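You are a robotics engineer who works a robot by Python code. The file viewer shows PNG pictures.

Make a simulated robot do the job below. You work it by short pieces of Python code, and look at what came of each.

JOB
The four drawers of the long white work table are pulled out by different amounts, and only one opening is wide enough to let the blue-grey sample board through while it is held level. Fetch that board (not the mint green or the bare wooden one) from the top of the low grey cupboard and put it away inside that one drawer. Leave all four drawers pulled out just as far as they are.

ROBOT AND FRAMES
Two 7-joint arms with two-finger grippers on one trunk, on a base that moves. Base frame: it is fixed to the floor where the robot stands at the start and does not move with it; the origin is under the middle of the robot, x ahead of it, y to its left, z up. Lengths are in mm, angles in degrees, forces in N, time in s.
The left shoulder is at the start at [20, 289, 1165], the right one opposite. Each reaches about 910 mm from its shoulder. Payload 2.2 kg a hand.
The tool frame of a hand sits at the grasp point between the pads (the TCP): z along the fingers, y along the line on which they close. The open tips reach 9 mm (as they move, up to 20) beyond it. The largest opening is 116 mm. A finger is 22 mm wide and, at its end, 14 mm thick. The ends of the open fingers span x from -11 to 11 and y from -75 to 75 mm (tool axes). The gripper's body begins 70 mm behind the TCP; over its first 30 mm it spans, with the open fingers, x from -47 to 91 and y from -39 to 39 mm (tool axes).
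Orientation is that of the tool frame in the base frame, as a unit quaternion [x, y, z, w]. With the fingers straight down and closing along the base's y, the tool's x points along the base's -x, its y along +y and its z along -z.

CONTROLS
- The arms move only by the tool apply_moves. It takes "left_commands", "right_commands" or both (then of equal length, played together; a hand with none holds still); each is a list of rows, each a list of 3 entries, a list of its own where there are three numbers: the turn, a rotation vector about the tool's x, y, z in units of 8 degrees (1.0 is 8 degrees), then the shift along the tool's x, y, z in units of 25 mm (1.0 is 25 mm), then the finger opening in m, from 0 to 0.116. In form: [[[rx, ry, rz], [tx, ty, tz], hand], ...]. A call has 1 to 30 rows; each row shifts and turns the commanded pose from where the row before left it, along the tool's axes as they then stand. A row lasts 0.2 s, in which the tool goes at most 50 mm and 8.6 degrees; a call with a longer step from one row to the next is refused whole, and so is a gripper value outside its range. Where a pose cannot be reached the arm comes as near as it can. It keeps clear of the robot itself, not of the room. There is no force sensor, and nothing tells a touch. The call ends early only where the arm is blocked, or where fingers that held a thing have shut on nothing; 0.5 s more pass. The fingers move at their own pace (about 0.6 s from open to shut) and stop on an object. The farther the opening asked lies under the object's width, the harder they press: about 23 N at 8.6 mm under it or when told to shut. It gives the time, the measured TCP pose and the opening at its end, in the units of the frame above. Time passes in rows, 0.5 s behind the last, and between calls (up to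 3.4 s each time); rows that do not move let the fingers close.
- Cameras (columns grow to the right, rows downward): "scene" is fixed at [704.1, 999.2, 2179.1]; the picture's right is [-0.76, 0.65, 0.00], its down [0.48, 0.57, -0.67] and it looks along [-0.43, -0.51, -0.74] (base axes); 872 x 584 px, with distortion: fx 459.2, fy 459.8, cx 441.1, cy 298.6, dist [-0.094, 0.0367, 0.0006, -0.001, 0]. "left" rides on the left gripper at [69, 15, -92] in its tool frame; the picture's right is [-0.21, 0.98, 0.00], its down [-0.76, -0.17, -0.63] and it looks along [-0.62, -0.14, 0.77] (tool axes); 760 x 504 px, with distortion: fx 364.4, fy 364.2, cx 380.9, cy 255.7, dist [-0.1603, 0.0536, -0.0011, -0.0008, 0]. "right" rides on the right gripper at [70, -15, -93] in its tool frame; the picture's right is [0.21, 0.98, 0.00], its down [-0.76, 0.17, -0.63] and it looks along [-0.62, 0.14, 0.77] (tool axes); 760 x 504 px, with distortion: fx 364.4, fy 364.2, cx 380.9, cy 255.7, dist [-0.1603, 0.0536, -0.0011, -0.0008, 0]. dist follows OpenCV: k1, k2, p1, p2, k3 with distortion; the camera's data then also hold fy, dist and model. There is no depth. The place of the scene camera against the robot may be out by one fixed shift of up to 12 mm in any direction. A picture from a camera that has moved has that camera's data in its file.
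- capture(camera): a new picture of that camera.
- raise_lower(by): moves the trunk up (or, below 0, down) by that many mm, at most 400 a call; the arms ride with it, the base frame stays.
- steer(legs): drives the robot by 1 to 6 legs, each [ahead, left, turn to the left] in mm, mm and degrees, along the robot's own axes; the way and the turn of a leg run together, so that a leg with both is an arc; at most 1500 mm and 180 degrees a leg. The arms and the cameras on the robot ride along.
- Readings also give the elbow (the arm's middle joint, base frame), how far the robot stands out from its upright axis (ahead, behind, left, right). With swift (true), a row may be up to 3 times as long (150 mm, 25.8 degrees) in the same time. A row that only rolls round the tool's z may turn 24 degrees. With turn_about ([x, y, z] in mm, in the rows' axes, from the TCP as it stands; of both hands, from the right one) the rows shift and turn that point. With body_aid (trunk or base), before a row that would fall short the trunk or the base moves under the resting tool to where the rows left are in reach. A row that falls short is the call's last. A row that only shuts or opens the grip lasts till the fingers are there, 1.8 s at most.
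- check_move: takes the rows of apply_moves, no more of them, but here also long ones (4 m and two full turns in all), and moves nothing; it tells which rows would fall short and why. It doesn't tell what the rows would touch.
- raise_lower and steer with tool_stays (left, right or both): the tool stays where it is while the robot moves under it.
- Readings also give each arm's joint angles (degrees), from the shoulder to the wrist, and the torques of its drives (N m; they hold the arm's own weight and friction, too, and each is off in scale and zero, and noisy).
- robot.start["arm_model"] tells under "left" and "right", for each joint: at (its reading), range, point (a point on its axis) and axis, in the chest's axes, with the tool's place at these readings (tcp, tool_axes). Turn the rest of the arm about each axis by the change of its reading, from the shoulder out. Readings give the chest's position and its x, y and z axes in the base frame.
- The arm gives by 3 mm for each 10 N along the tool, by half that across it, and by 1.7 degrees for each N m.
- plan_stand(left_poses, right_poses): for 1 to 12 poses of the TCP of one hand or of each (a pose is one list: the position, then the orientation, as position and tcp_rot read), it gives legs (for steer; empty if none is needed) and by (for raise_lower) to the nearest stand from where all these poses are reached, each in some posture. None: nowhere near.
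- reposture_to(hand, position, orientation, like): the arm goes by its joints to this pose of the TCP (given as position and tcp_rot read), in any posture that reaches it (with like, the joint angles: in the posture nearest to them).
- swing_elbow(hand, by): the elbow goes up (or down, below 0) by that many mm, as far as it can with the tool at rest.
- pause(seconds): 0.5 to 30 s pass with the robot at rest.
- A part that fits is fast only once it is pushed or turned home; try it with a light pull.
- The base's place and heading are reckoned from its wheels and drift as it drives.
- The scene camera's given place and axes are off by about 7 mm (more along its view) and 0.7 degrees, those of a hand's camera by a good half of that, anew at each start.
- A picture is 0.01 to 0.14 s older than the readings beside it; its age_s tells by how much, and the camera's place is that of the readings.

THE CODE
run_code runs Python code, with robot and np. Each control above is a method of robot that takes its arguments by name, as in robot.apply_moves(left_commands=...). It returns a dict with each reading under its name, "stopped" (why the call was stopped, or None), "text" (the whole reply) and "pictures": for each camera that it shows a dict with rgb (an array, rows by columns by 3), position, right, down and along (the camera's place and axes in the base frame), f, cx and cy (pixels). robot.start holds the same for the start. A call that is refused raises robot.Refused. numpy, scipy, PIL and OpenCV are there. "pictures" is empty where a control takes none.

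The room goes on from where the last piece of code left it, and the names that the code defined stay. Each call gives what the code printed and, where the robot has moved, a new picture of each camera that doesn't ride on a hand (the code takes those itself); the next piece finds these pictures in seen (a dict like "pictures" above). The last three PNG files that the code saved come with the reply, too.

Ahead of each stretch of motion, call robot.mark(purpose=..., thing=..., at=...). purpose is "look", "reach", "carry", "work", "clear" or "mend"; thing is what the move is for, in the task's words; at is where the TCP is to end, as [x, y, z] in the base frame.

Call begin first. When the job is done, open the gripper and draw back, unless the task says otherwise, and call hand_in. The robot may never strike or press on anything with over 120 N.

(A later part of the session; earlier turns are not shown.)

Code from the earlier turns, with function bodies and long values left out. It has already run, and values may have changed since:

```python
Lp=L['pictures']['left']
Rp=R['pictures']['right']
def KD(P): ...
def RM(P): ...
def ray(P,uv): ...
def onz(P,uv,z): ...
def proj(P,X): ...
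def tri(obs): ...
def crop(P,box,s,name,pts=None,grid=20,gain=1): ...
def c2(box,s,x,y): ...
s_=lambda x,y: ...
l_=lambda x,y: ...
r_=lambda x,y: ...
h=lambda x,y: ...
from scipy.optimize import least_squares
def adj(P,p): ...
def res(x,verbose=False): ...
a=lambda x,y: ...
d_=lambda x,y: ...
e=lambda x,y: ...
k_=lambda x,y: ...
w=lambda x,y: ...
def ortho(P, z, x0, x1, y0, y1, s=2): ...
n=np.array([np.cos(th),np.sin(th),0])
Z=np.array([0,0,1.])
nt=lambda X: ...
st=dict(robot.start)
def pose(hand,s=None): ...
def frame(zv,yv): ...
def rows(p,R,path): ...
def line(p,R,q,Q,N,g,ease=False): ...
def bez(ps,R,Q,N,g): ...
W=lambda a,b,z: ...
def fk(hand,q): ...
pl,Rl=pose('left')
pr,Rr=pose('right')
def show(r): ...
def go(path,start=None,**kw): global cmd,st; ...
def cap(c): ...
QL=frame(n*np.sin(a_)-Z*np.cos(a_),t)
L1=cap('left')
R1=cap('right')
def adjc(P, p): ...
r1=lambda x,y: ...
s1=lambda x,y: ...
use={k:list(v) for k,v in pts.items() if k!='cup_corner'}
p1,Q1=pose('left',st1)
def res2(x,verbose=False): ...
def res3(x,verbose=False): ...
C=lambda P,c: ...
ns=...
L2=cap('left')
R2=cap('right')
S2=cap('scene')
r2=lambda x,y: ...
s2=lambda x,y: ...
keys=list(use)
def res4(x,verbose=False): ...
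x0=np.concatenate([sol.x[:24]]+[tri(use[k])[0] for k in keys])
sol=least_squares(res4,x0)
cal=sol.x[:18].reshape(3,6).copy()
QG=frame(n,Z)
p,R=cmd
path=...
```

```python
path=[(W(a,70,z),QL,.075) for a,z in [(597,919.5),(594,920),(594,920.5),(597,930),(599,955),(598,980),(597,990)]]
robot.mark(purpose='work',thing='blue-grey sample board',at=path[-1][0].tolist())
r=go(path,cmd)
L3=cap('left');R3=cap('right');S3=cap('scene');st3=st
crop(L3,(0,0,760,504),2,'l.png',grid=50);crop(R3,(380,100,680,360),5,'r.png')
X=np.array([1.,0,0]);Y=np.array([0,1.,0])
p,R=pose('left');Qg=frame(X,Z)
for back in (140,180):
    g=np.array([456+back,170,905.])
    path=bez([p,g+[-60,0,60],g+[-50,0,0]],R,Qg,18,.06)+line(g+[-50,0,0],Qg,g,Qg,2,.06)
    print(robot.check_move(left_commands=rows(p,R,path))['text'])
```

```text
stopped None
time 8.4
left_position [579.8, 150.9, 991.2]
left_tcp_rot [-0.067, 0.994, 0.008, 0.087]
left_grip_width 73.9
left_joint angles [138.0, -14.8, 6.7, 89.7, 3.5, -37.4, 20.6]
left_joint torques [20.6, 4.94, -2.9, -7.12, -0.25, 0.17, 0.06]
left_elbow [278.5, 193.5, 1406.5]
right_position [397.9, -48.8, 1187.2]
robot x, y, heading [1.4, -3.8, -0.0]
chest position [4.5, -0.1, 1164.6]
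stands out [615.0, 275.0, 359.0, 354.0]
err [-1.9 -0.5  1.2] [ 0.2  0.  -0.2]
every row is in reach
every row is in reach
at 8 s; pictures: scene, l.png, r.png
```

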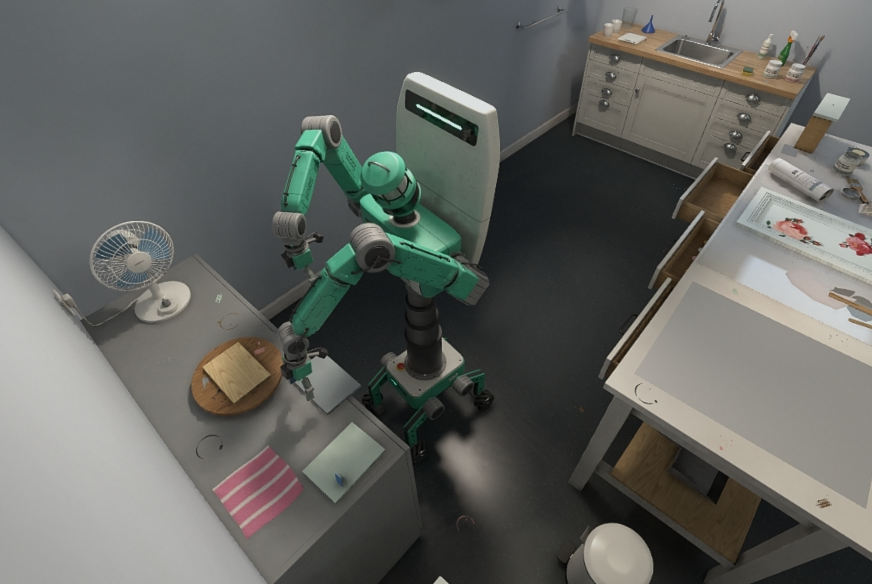

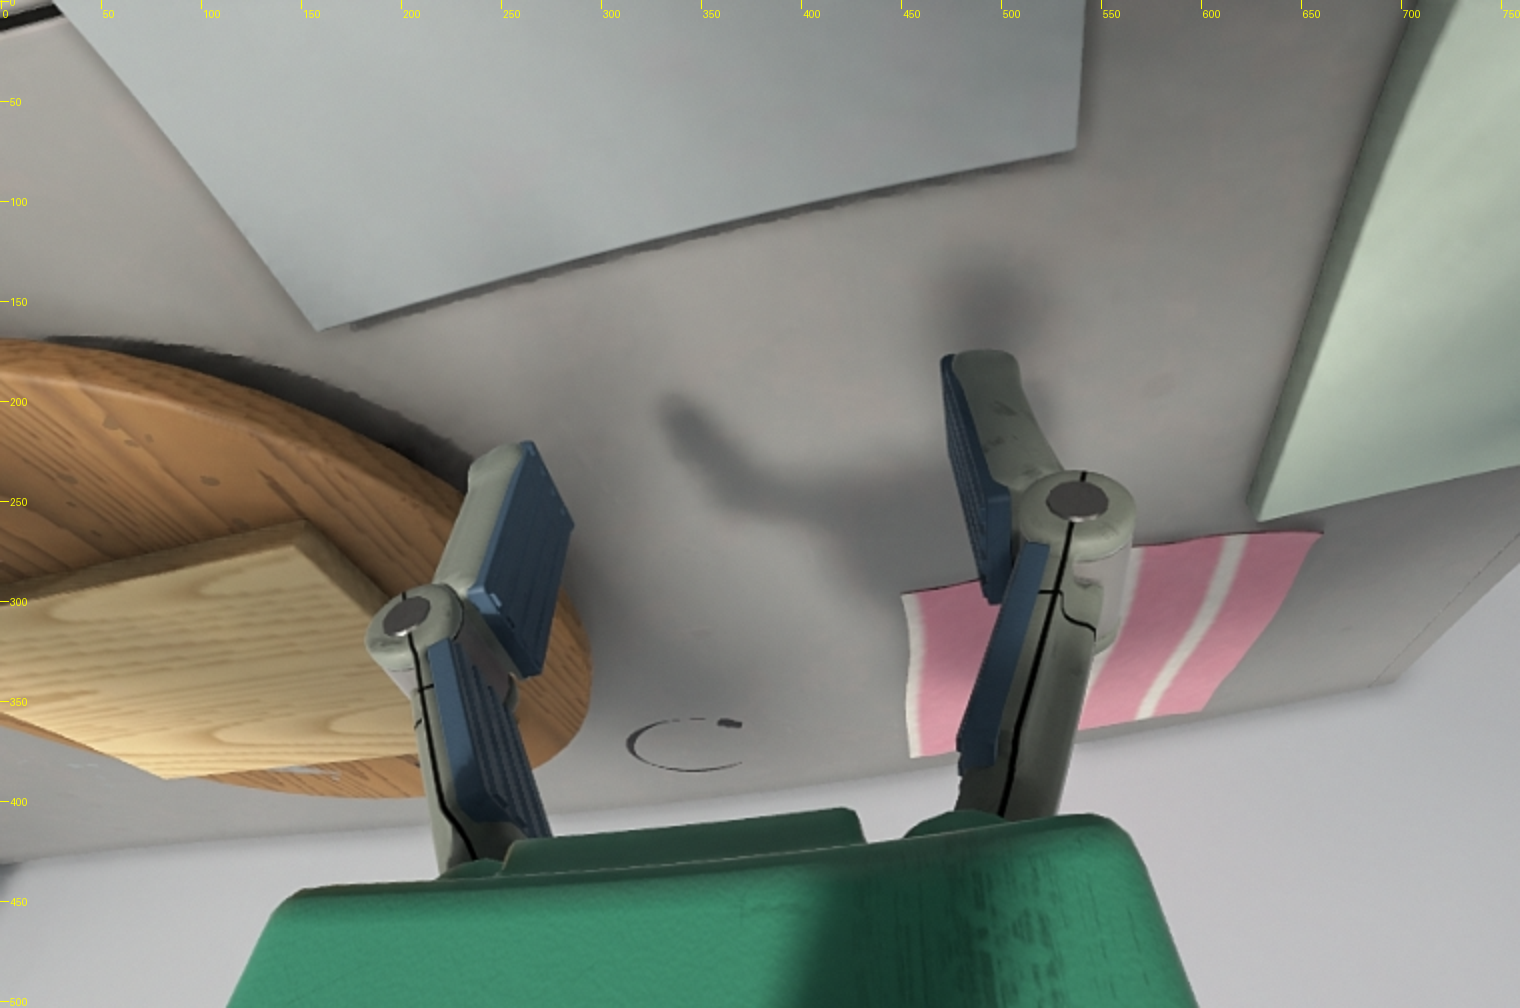

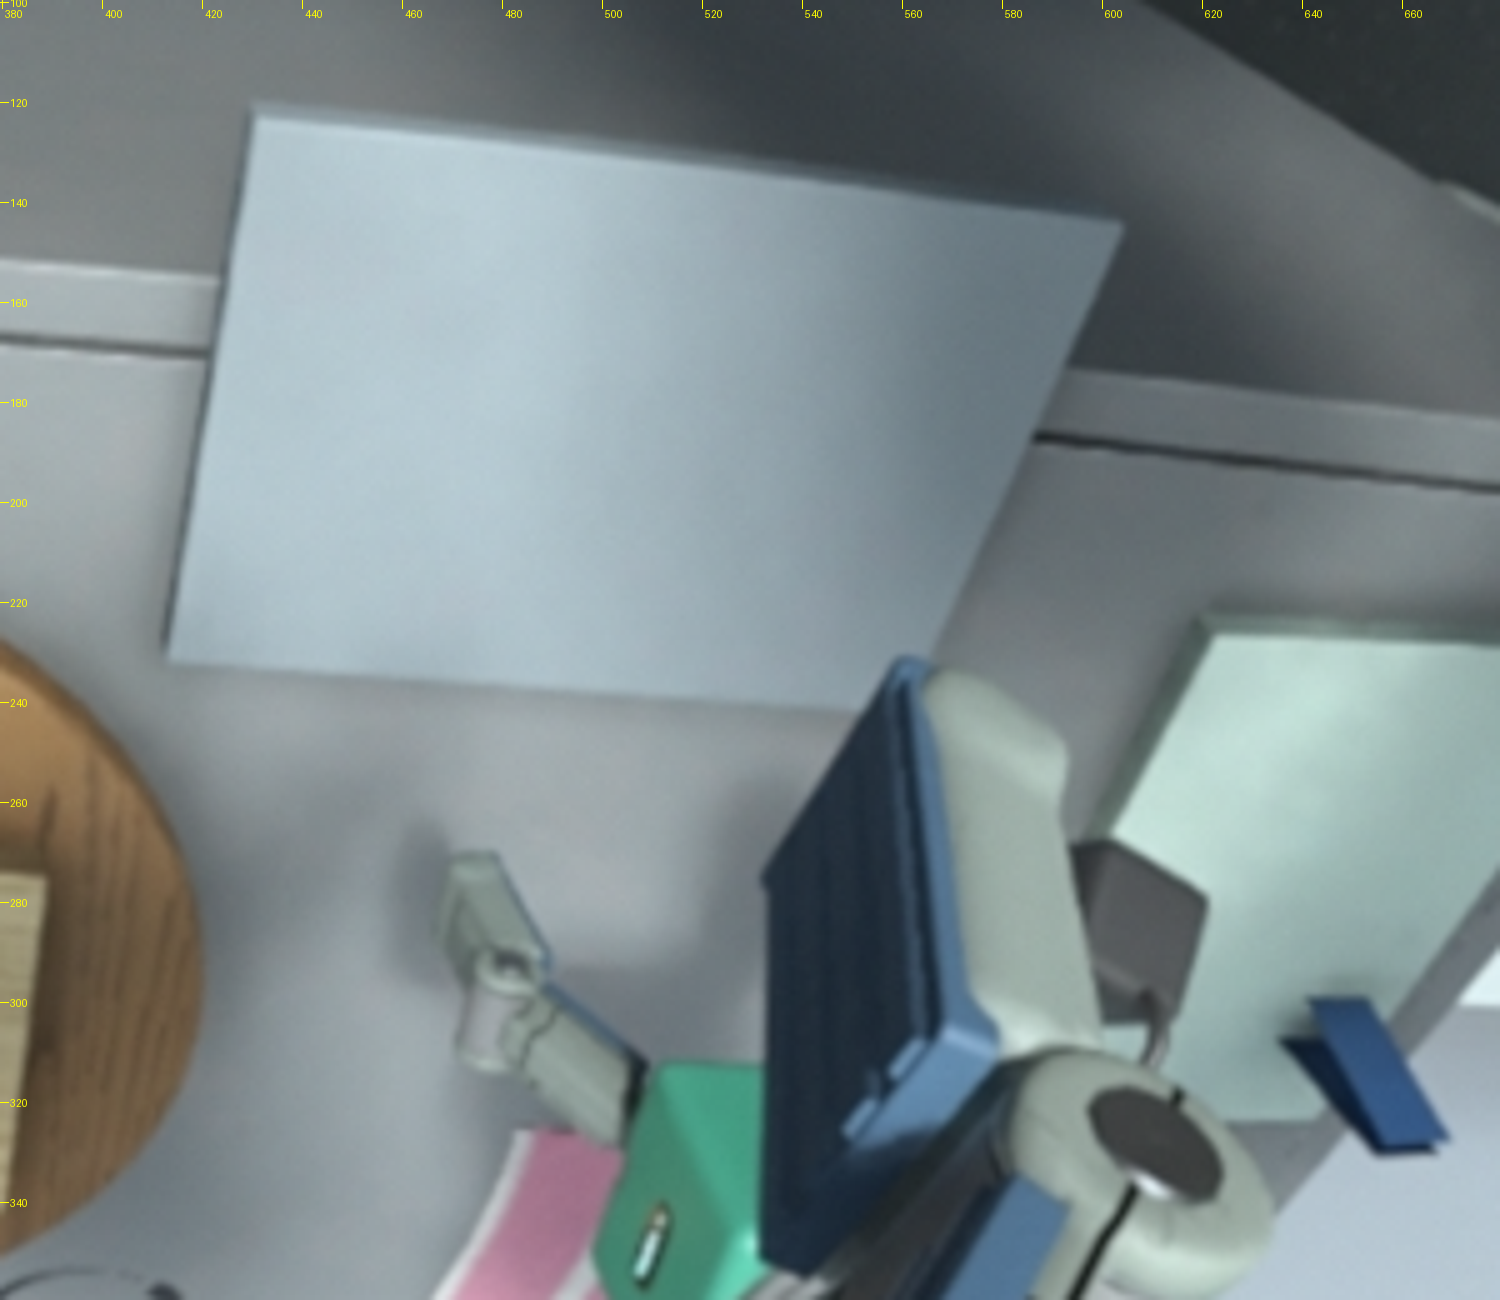

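```python
zb=908
cs=[onz(C(R3,2),r2(254,117),zb),onz(C(R3,2),r2(1125,223),zb),onz(C(R3,2),r2(167,661),zb),onz(C(L3,1),h(317,330),zb),onz(C(L3,1),h(1075,149),zb)]
print([nt(c) for c in cs])
def leg(cur,goal):
    dth=np.radians(goal[2]-cur[2]); d=np.array(goal[:2])-np.array(cur[:2]); a=np.radians(cur[2])+dth/2
    v=np.array([[np.cos(a),np.sin(a)],[-np.sin(a),np.cos(a)]])@d/np.sinc(dth/2/np.pi)
    return [float(v[0]),float(v[1]),float(np.degrees(dth))]
g=W(-190,-100,0); lg=leg(st['robot x, y, heading'],[g[0],g[1],7.9]); print(lg)
robot.mark(purpose='reach',thing='blue-grey sample board',at=W(459,54,904).tolist())
st=robot.steer(legs=[lg]); show(st)
print(nt(pose('left')[0]))
L4=cap('left');R4=cap('right');S4=cap('scene');st4=st
B=[W(448,-45,zb),W(448,154,zb),W(587,154,zb),W(587,-45,zb)]
crop(L4,(0,0,760,504),2,'l.png',grid=50,pts=proj(C(L4,1),B));crop(R4,(380,160,680,420),5,'r.png',pts=proj(C(R4,2),B))
```

```text
[array([447.2, -45.3, 908. ]), array([447.7, 153.5, 908. ]), array([586.3, -44.9, 908. ]), array([587.9, -46. , 908. ]), array([587.7, 154.2, 908. ])]
[-183.94065119960968, -109.04972477811958, 7.9]
stopped None
time 10.7
left_position [378.0, 109.6, 991.9]
left_tcp_rot [-0.138, 0.987, 0.014, 0.086]
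left_grip_width 73.9
left_joint angles [138.0, -14.9, 6.8, 89.7, 3.5, -37.5, 20.6]
left_joint torques [20.25, 4.13, -3.25, -6.97, -0.16, 0.14, 0.12]
left_elbow [72.9, 106.2, 1405.4]
right_position [225.8, -113.4, 1187.2]
robot x, y, heading [-176.4, -123.1, 8.3]
chest position [-171.8, -122.3, 1165.1]
stands out [615.0, 306.0, 359.0, 354.0]
[389.5  56.6 991.9]
at 11 s; pictures: scene, l.png, r.png
```

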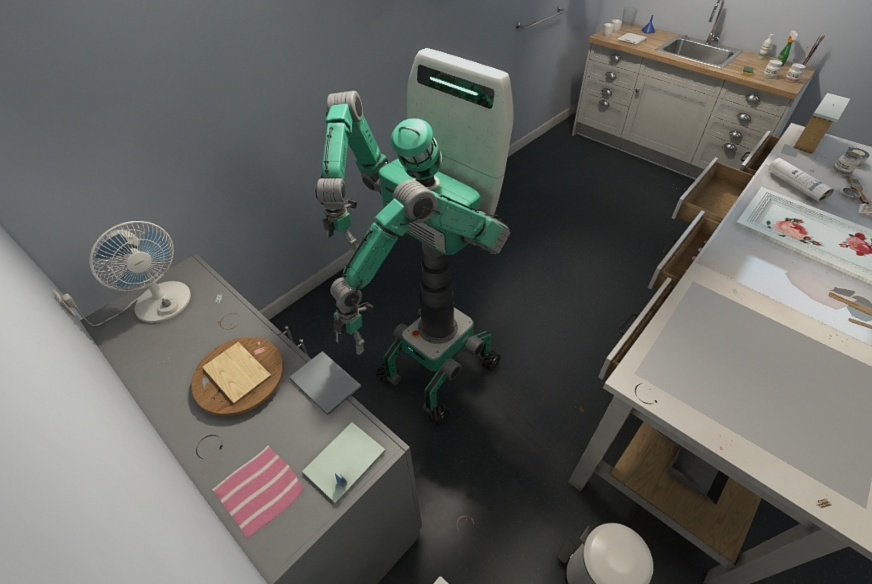

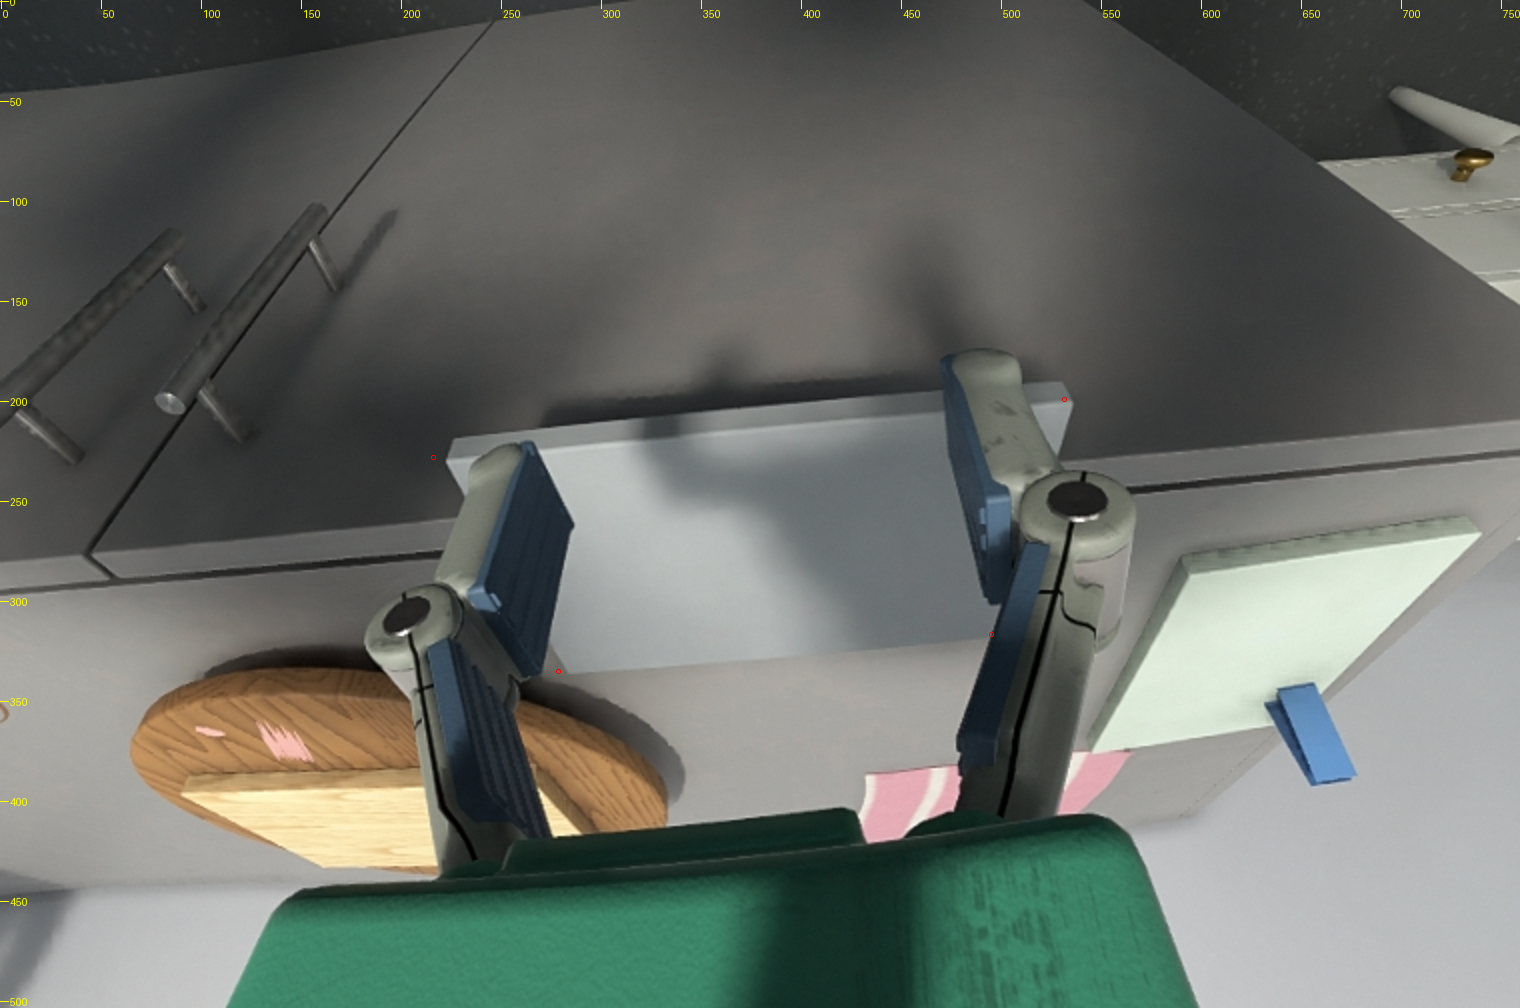

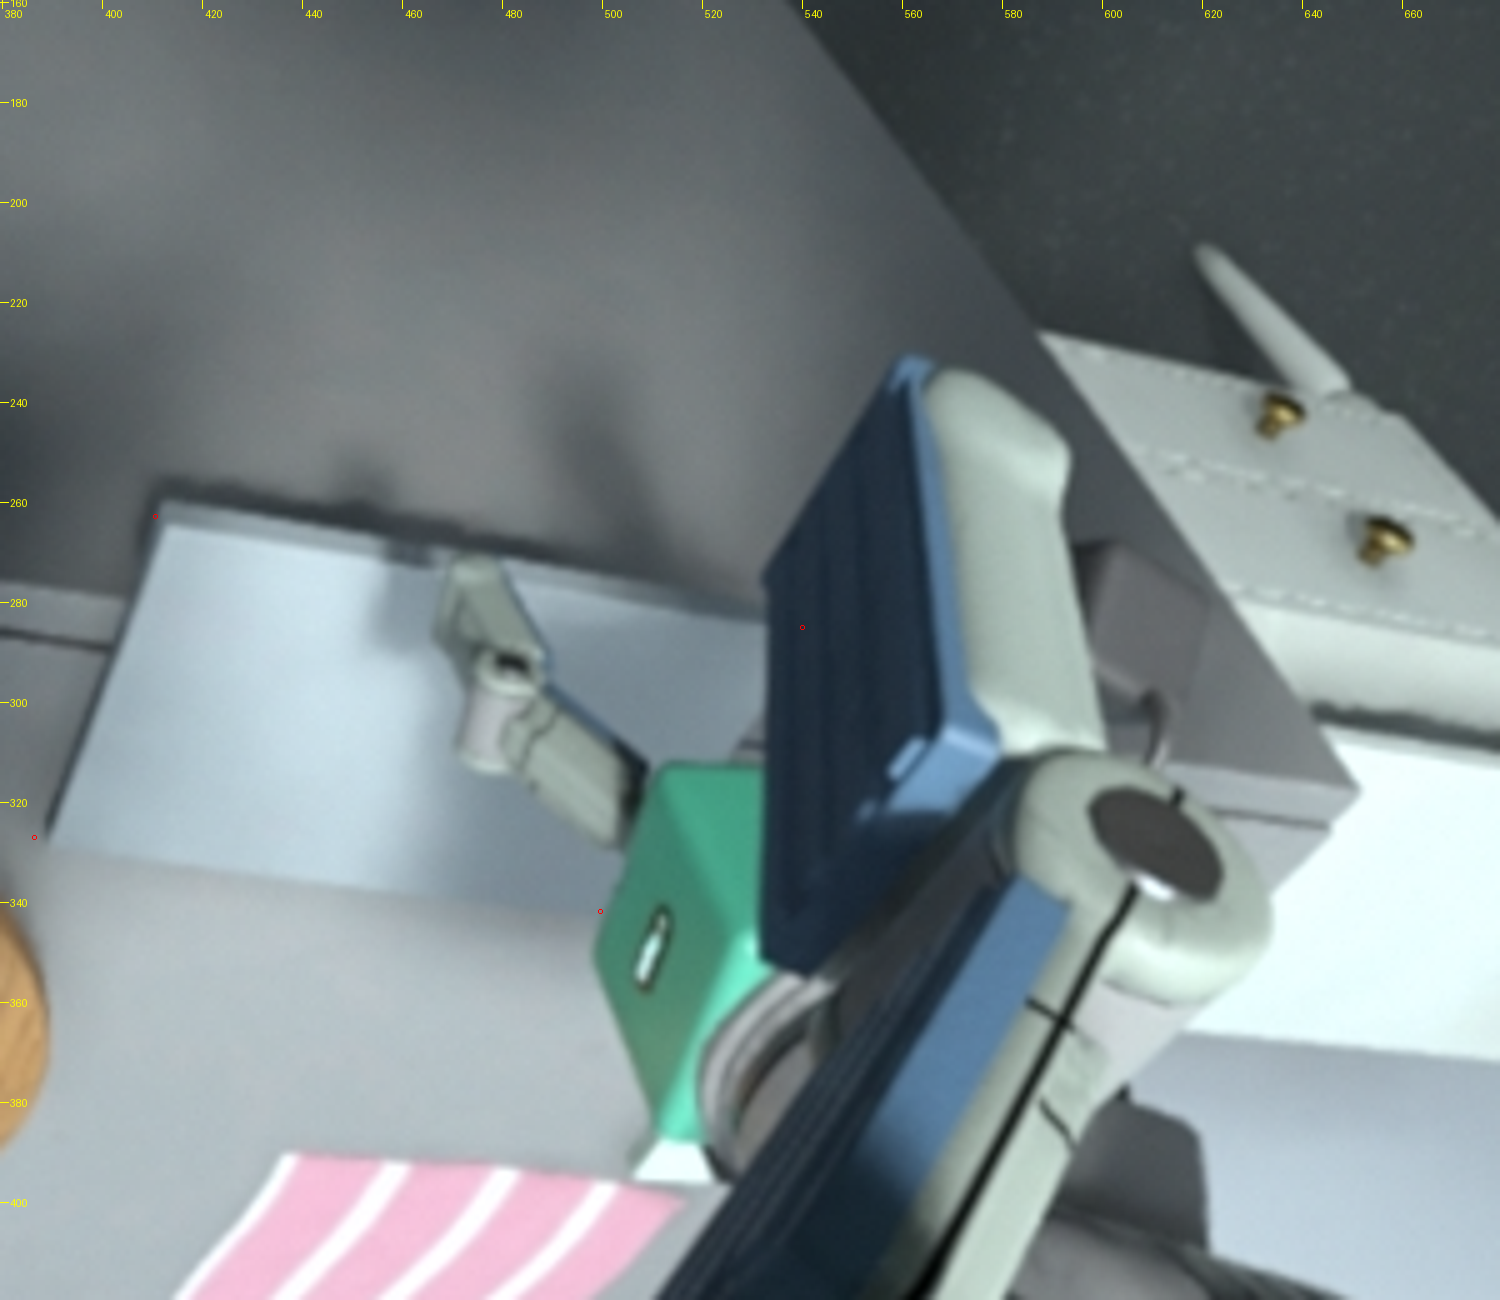

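```python
r4=lambda x,y:c2((380,160),5,x,y)
for P,uv,z in [(C(L4,1),h(446,461),zb),(C(L4,1),h(1073,404),zb),(C(L4,1),h(567,674),zb),(C(R4,2),r4(166,525),zb),(C(R4,2),r4(49,846),zb),(C(L4,1),h(454,439),898),(C(L4,1),h(1063,382),898),(C(L4,1),h(440,520),896),(C(L4,1),h(1100,456),896)]: print(nt(onz(P,uv,z)))
def gpts(w):
    reach=np.interp(w,[0,40,74,116],[20,19,16,9]); o=w/2+np.interp(w,[74,116],[0,3]); P=[]
    for sx in(-11,11):
        for sy in(-1,1):
            P+=[[sx,sy*o,reach],[sx,sy*(o+14),reach],[sx,sy*(o+24),reach-45],[sx,sy*(o+24),reach-55]]
    for zz in(-70,-100,-130):
        P+=[[xx,yy,zz] for xx in(-47,91) for yy in(-42,42)]
    for zz in(-160,-207,-250):
        P+=[[55*np.cos(a),55*np.sin(a),zz] for a in np.arange(8)*np.pi/4]
    return np.array(P,float)
p,R=pose('left')
path=bez([p,W(375,57,925),W(385,57,905),W(418,57,905)],R,QG,18,.05)
print([int(max((q+Q.apply(gpts(60)))@n)) for q,Q,_ in path])
ck=robot.check_move(left_commands=rows(p,R,path))['text'];print(ck)
print(max(np.linalg.norm(x[0])*8 for x in rows(p,R,path)))
if ck.startswith('every'):
    robot.mark(purpose='reach',thing='blue-grey sample board',at=W(461,57,905).tolist())
    go(path)
    L5=cap('left');R5=cap('right');S5=cap('scene');st5=st
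    B=[W(450,-42,z) for z in (908,898)]+[W(450,157,z) for z in (908,898)]+[W(590,-42,908),W(590,157,908)]
    crop(L5,(0,0,760,504),2,'l.png',grid=50,pts=proj(C(L5,1),B));crop(R5,(380,160,680,420),5,'r.png',pts=proj(C(R5,2),B))
```

```text
[450.  -41.6 908. ]
[450.2 157.4 908. ]
[590.2 -42.  908. ]
[450.1 -41.4 908. ]
[590.3 -39.5 908. ]
[449.9 -41.3 898. ]
[449.5 157.4 898. ]
[490.4 -63.9 896. ]
[488.  181.2 896. ]
[423, 416, 408, 403, 404, 407, 410, 412, 415, 418, 421, 423, 425, 428, 430, 432, 433, 435]
every row is in reach
8.082302320556238
stopped None
time 15.8
left_position [402.6, 115.2, 905.1]
left_tcp_rot [0.464, 0.533, 0.533, 0.465]
left_grip_width 48.7
left_joint angles [107.5, -15.5, 8.8, 104.9, -163.0, -89.4, 85.7]
left_joint torques [20.27, 0.85, -1.54, -2.78, -0.27, -1.36, 0.12]
left_elbow [156.3, 113.1, 1241.8]
right_position [225.8, -112.4, 1187.5]
robot x, y, heading [-176.5, -122.8, 8.3]
chest position [-171.5, -120.2, 1164.4]
stands out [630.0, 306.0, 359.0, 354.0]
err [-3.6  1.3  0.1] [-0.1 -0.1 -0. ]
at 16 s; pictures: scene, l.png, r.png
```

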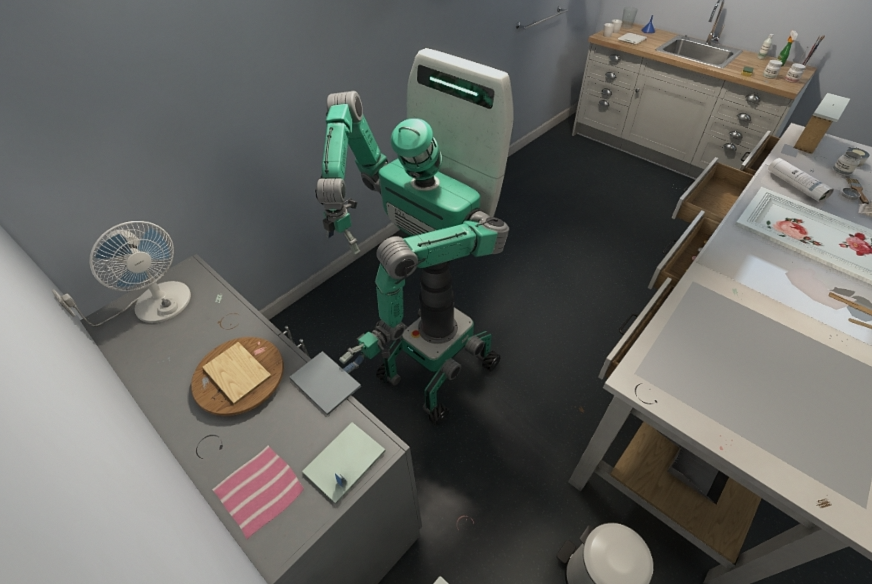

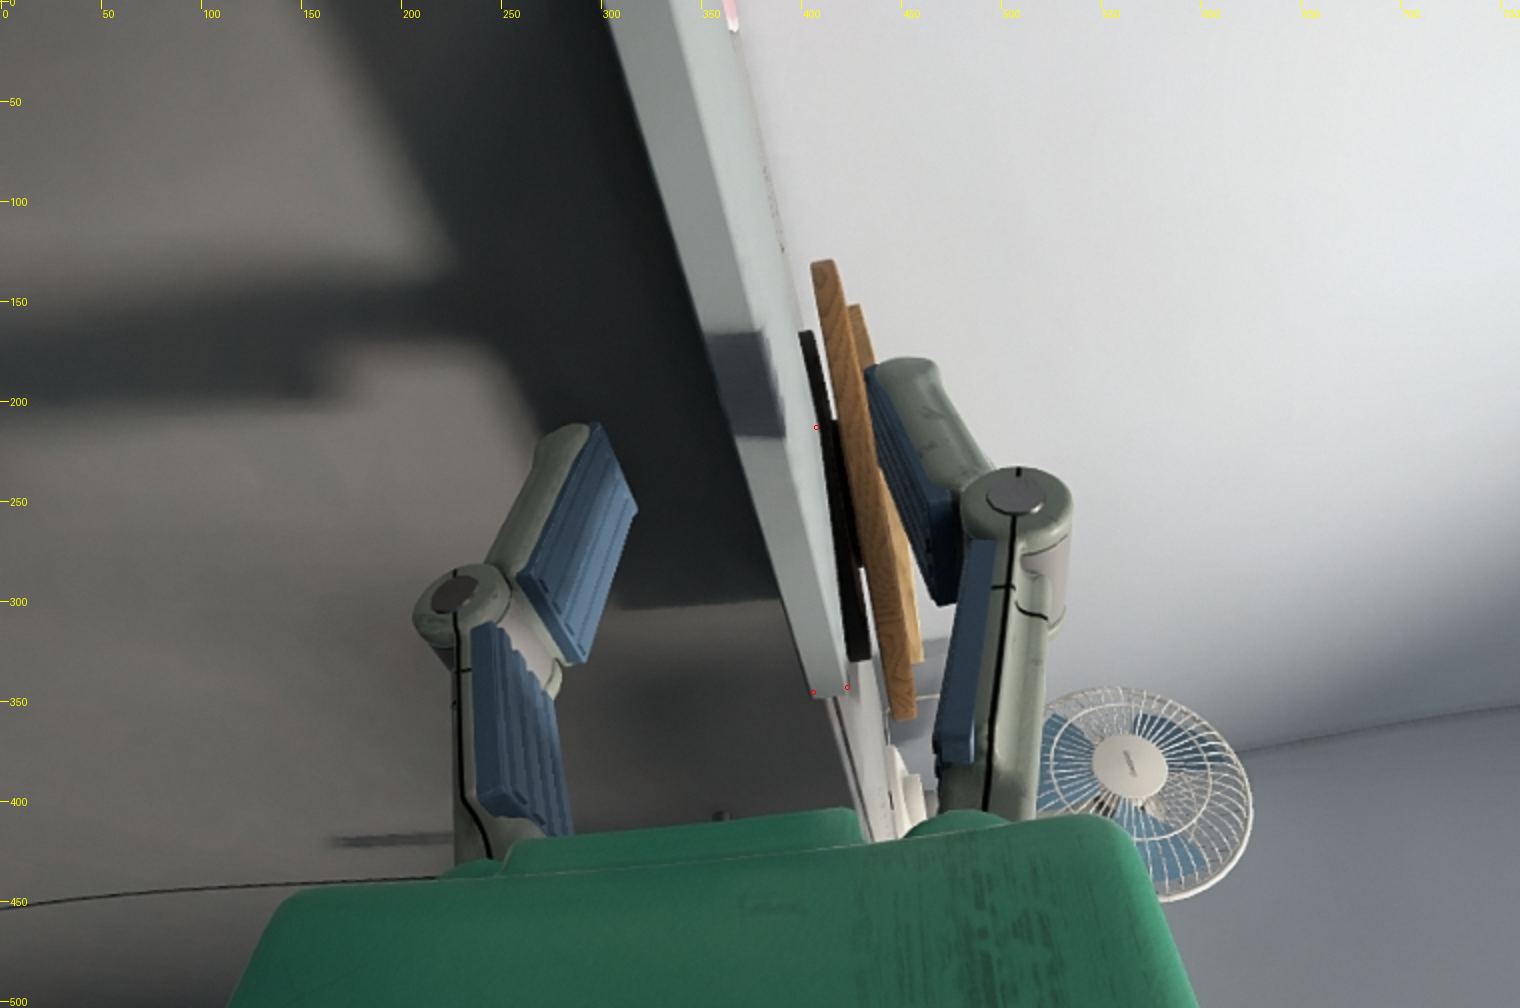

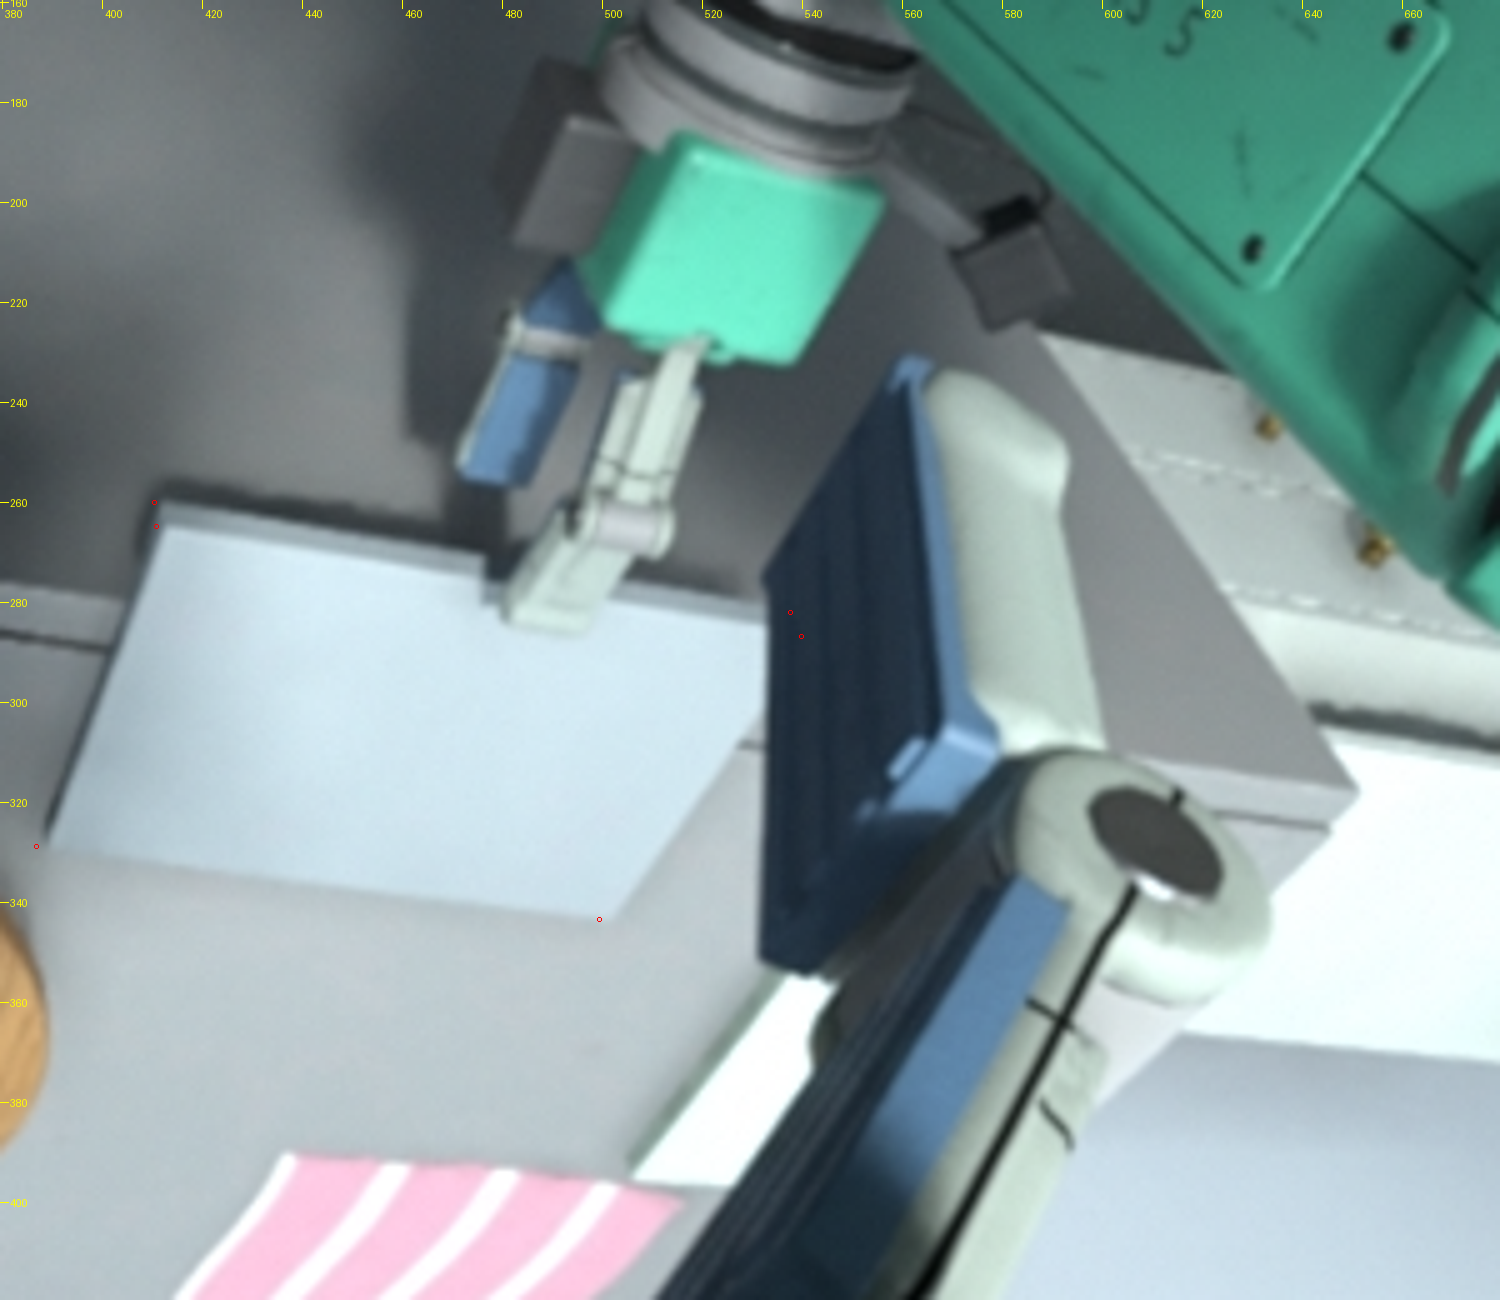

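```python
p,R=pose('left')
path=line(p,R,W(460,58,904.5),QG,4,.045,ease=True)+[(W(460,58,904.5),QG,0.0)]
after=[(W(459,58,925),QG,0),(W(450,60,960),QG,0),(W(430,70,990),QG,0),(W(400,80,1010),QG,0)]
ck=robot.check_move(left_commands=rows(p,R,path+after))['text'];print(ck)
if ck.startswith('every'):
    robot.mark(purpose='reach',thing='blue-grey sample board',at=W(460,58,904.5).tolist())
    go(path); print(nt(pose('left')[0]))
    L6=cap('left');R6=cap('right');S6=cap('scene');st6=st
    crop(L6,(0,0,760,504),2,'l.png',grid=50,pts=proj(C(L6,1),B));crop(R6,(380,160,680,420),5,'r.png',pts=proj(C(R6,2),B))
```

```text
every row is in reach
stopped None
time 17.9
left_position [449.2, 120.9, 904.4]
left_tcp_rot [0.465, 0.534, 0.533, 0.464]
left_grip_width 11.4
left_joint angles [106.2, -14.8, 7.3, 96.4, -164.0, -81.9, 84.6]
left_joint torques [21.5, 1.5, -1.64, -3.78, -0.26, -1.12, 0.09]
left_elbow [155.9, 121.6, 1236.3]
right_position [225.8, -112.5, 1187.6]
robot x, y, heading [-176.5, -122.8, 8.3]
chest position [-171.4, -120.3, 1164.4]
stands out [676.0, 306.0, 359.0, 354.0]
err [ 1.5  0.2 -0.1] [-0.   0.1  0. ]
[461.6  58.  904.4]
at 18 s; pictures: scene, l.png, r.png
```

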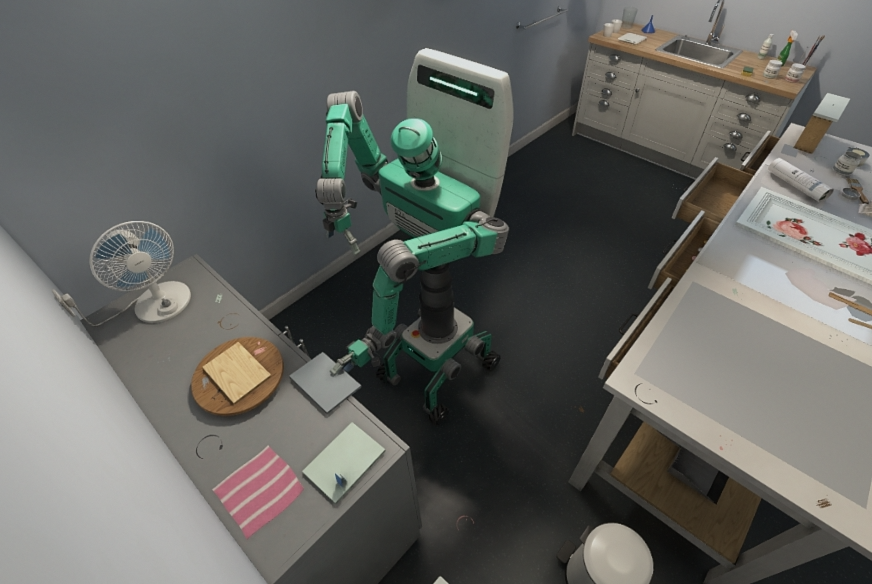

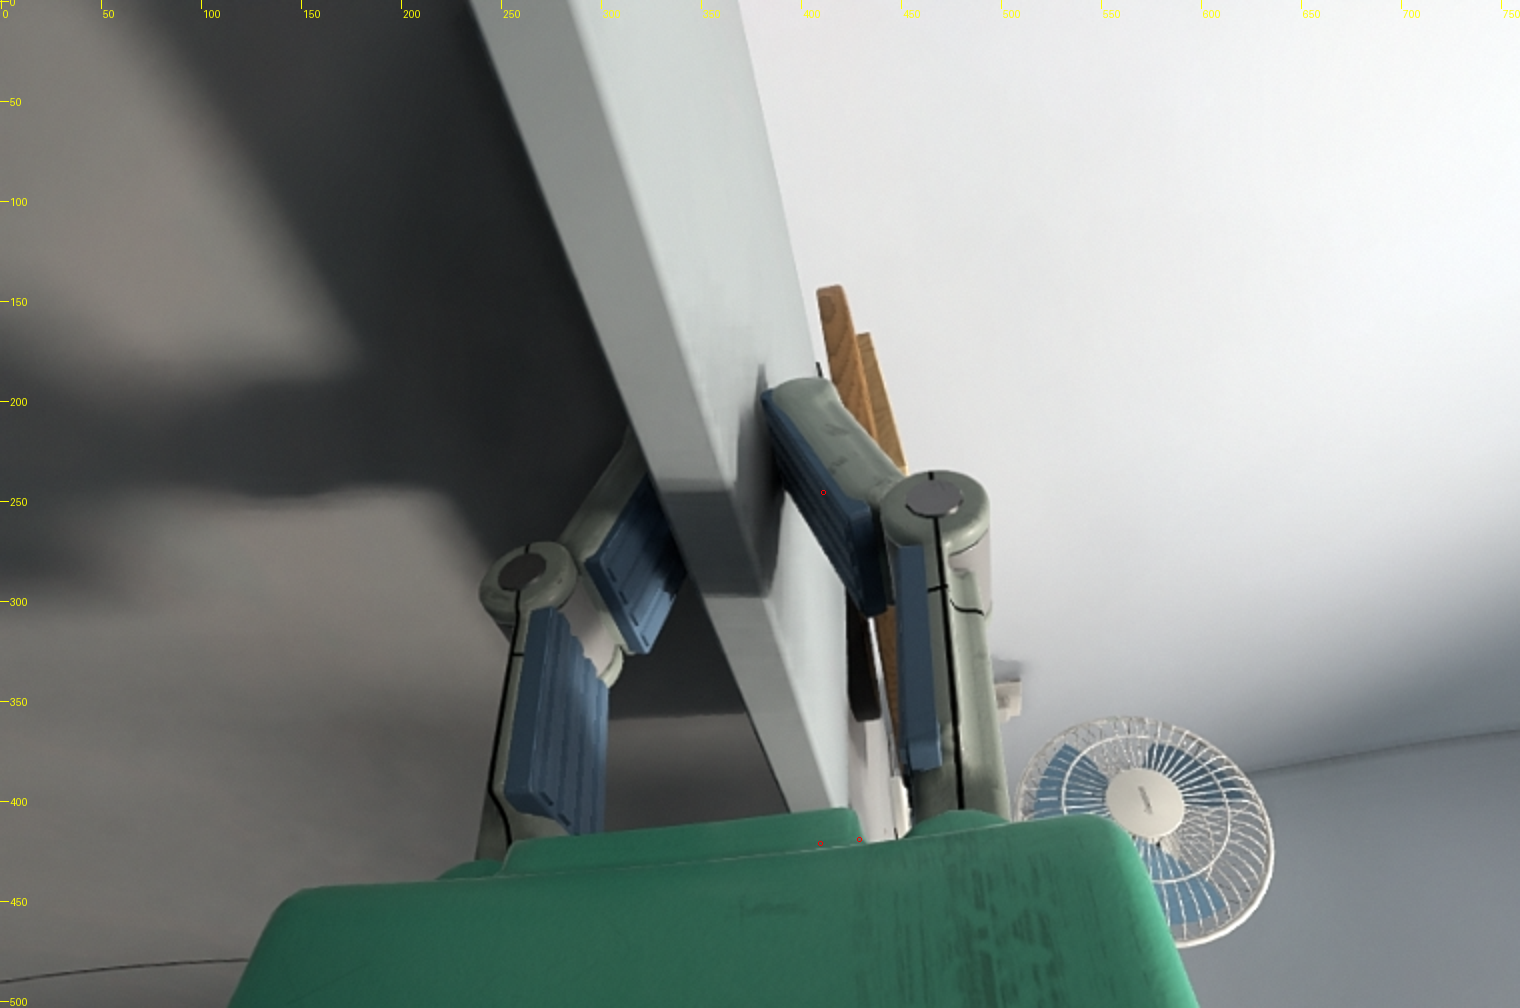

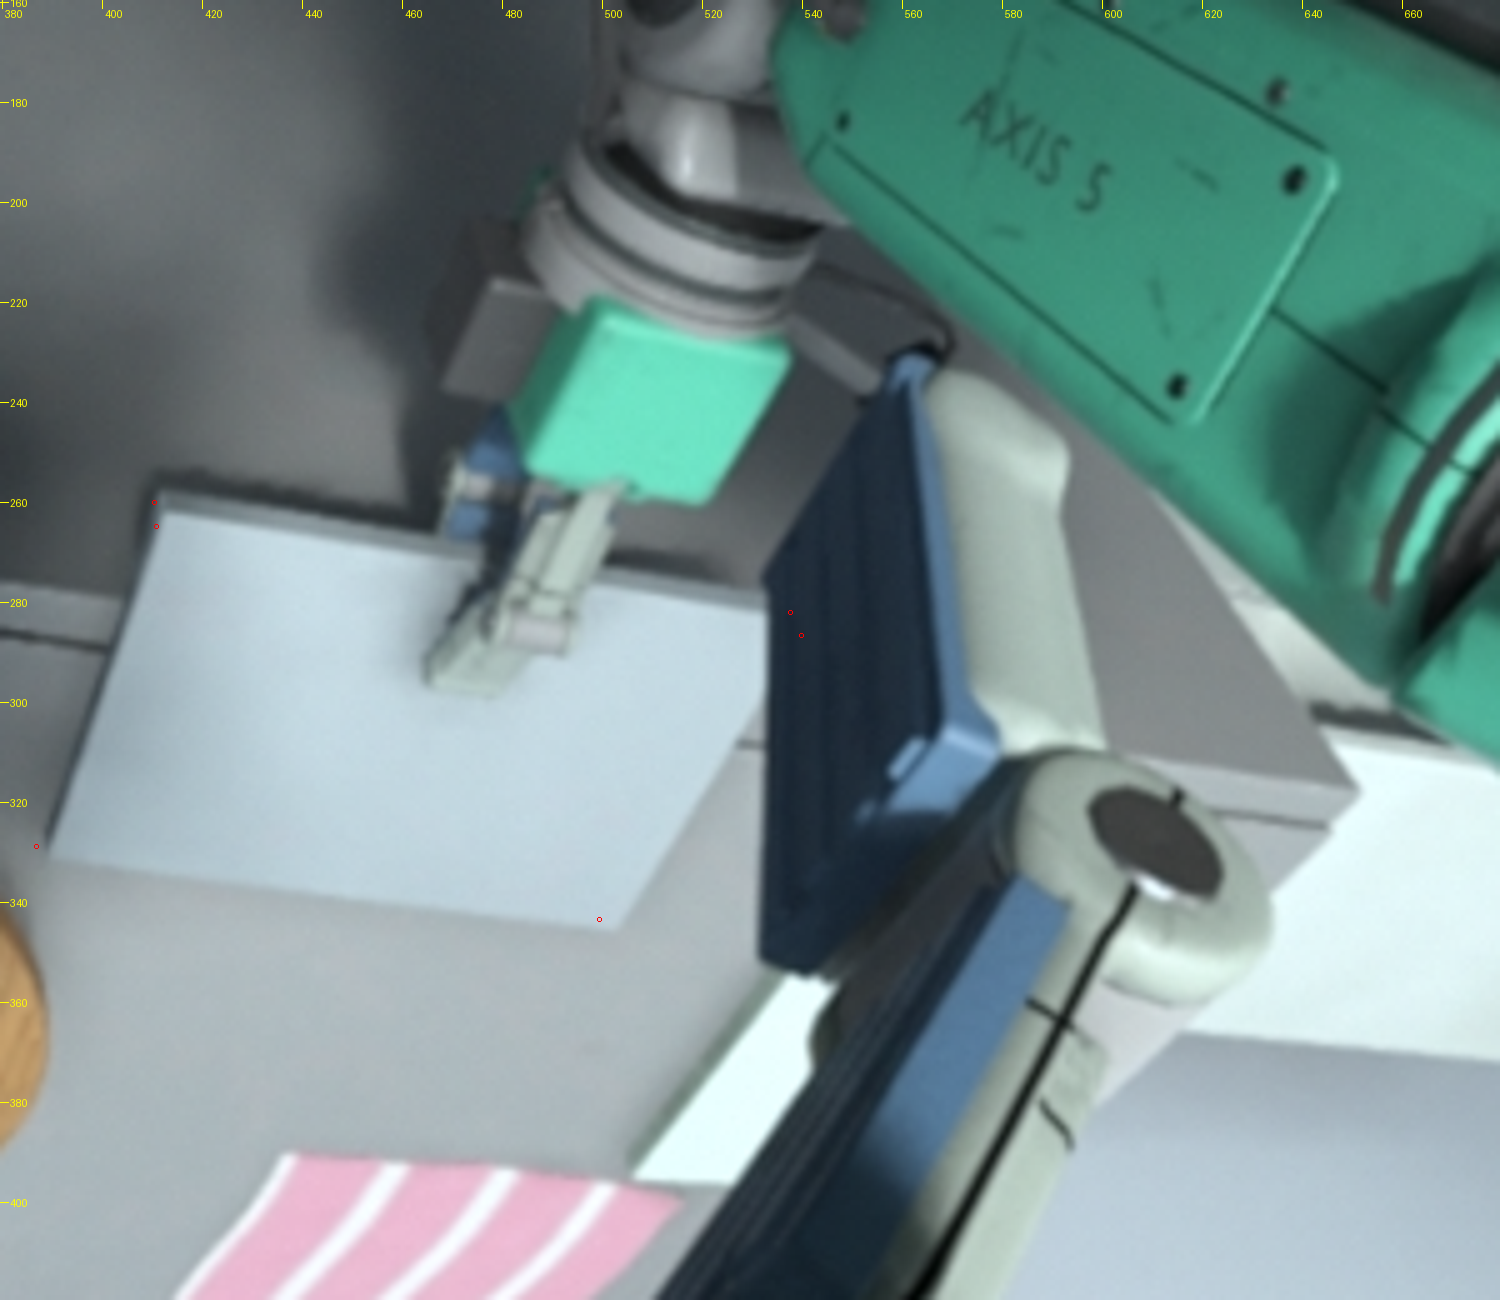

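```python
p,R=pose('left')
path=bez([p,W(461,58,975),W(425,58,1000)],R,QG,7,0.0)
ck=robot.check_move(left_commands=rows(p,R,path))['text'];print(ck)
if ck.startswith('every'):
    robot.mark(purpose='carry',thing='blue-grey sample board',at=path[-1][0].tolist())
    go(path); print(nt(pose('left')[0]))
    L7=cap('left');R7=cap('right');S7=cap('scene');st7=st
    Bt=np.array([[x,y,z] for x in(-100,100) for y in(-5,5) for z in(-11,129)],float)
    p,R=pose('left');B=p+R.apply(Bt)
    crop(L7,(0,0,760,504),2,'l.png',grid=50,pts=proj(C(L7,1),B));crop(R7,(380,200,680,460),5,'r.png',pts=proj(C(R7,2),B));crop(S7,(240,270,440,450),6,'s.png',pts=proj(C(S7,0),B))
```

```text
every row is in reach
stopped None
time 19.9
left_position [413.1, 114.3, 999.6]
left_tcp_rot [0.465, 0.534, 0.533, 0.464]
left_grip_width 11.4
left_joint angles [122.8, -14.9, 11.9, 112.7, -161.4, -82.4, 85.2]
left_joint torques [20.67, 2.22, -2.58, -4.69, -0.36, -1.76, 0.06]
left_elbow [122.2, 111.5, 1330.8]
right_position [226.0, -112.4, 1187.5]
robot x, y, heading [-176.5, -122.8, 8.3]
chest position [-171.3, -120.2, 1164.4]
stands out [639.0, 306.0, 359.0, 354.0]
err [ 0.1 -1.6 -0.4] [-0.   0.1  0. ]
[424.9  56.4 999.6]
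at 20 s; pictures: scene, l.png, r.png, s.png
```

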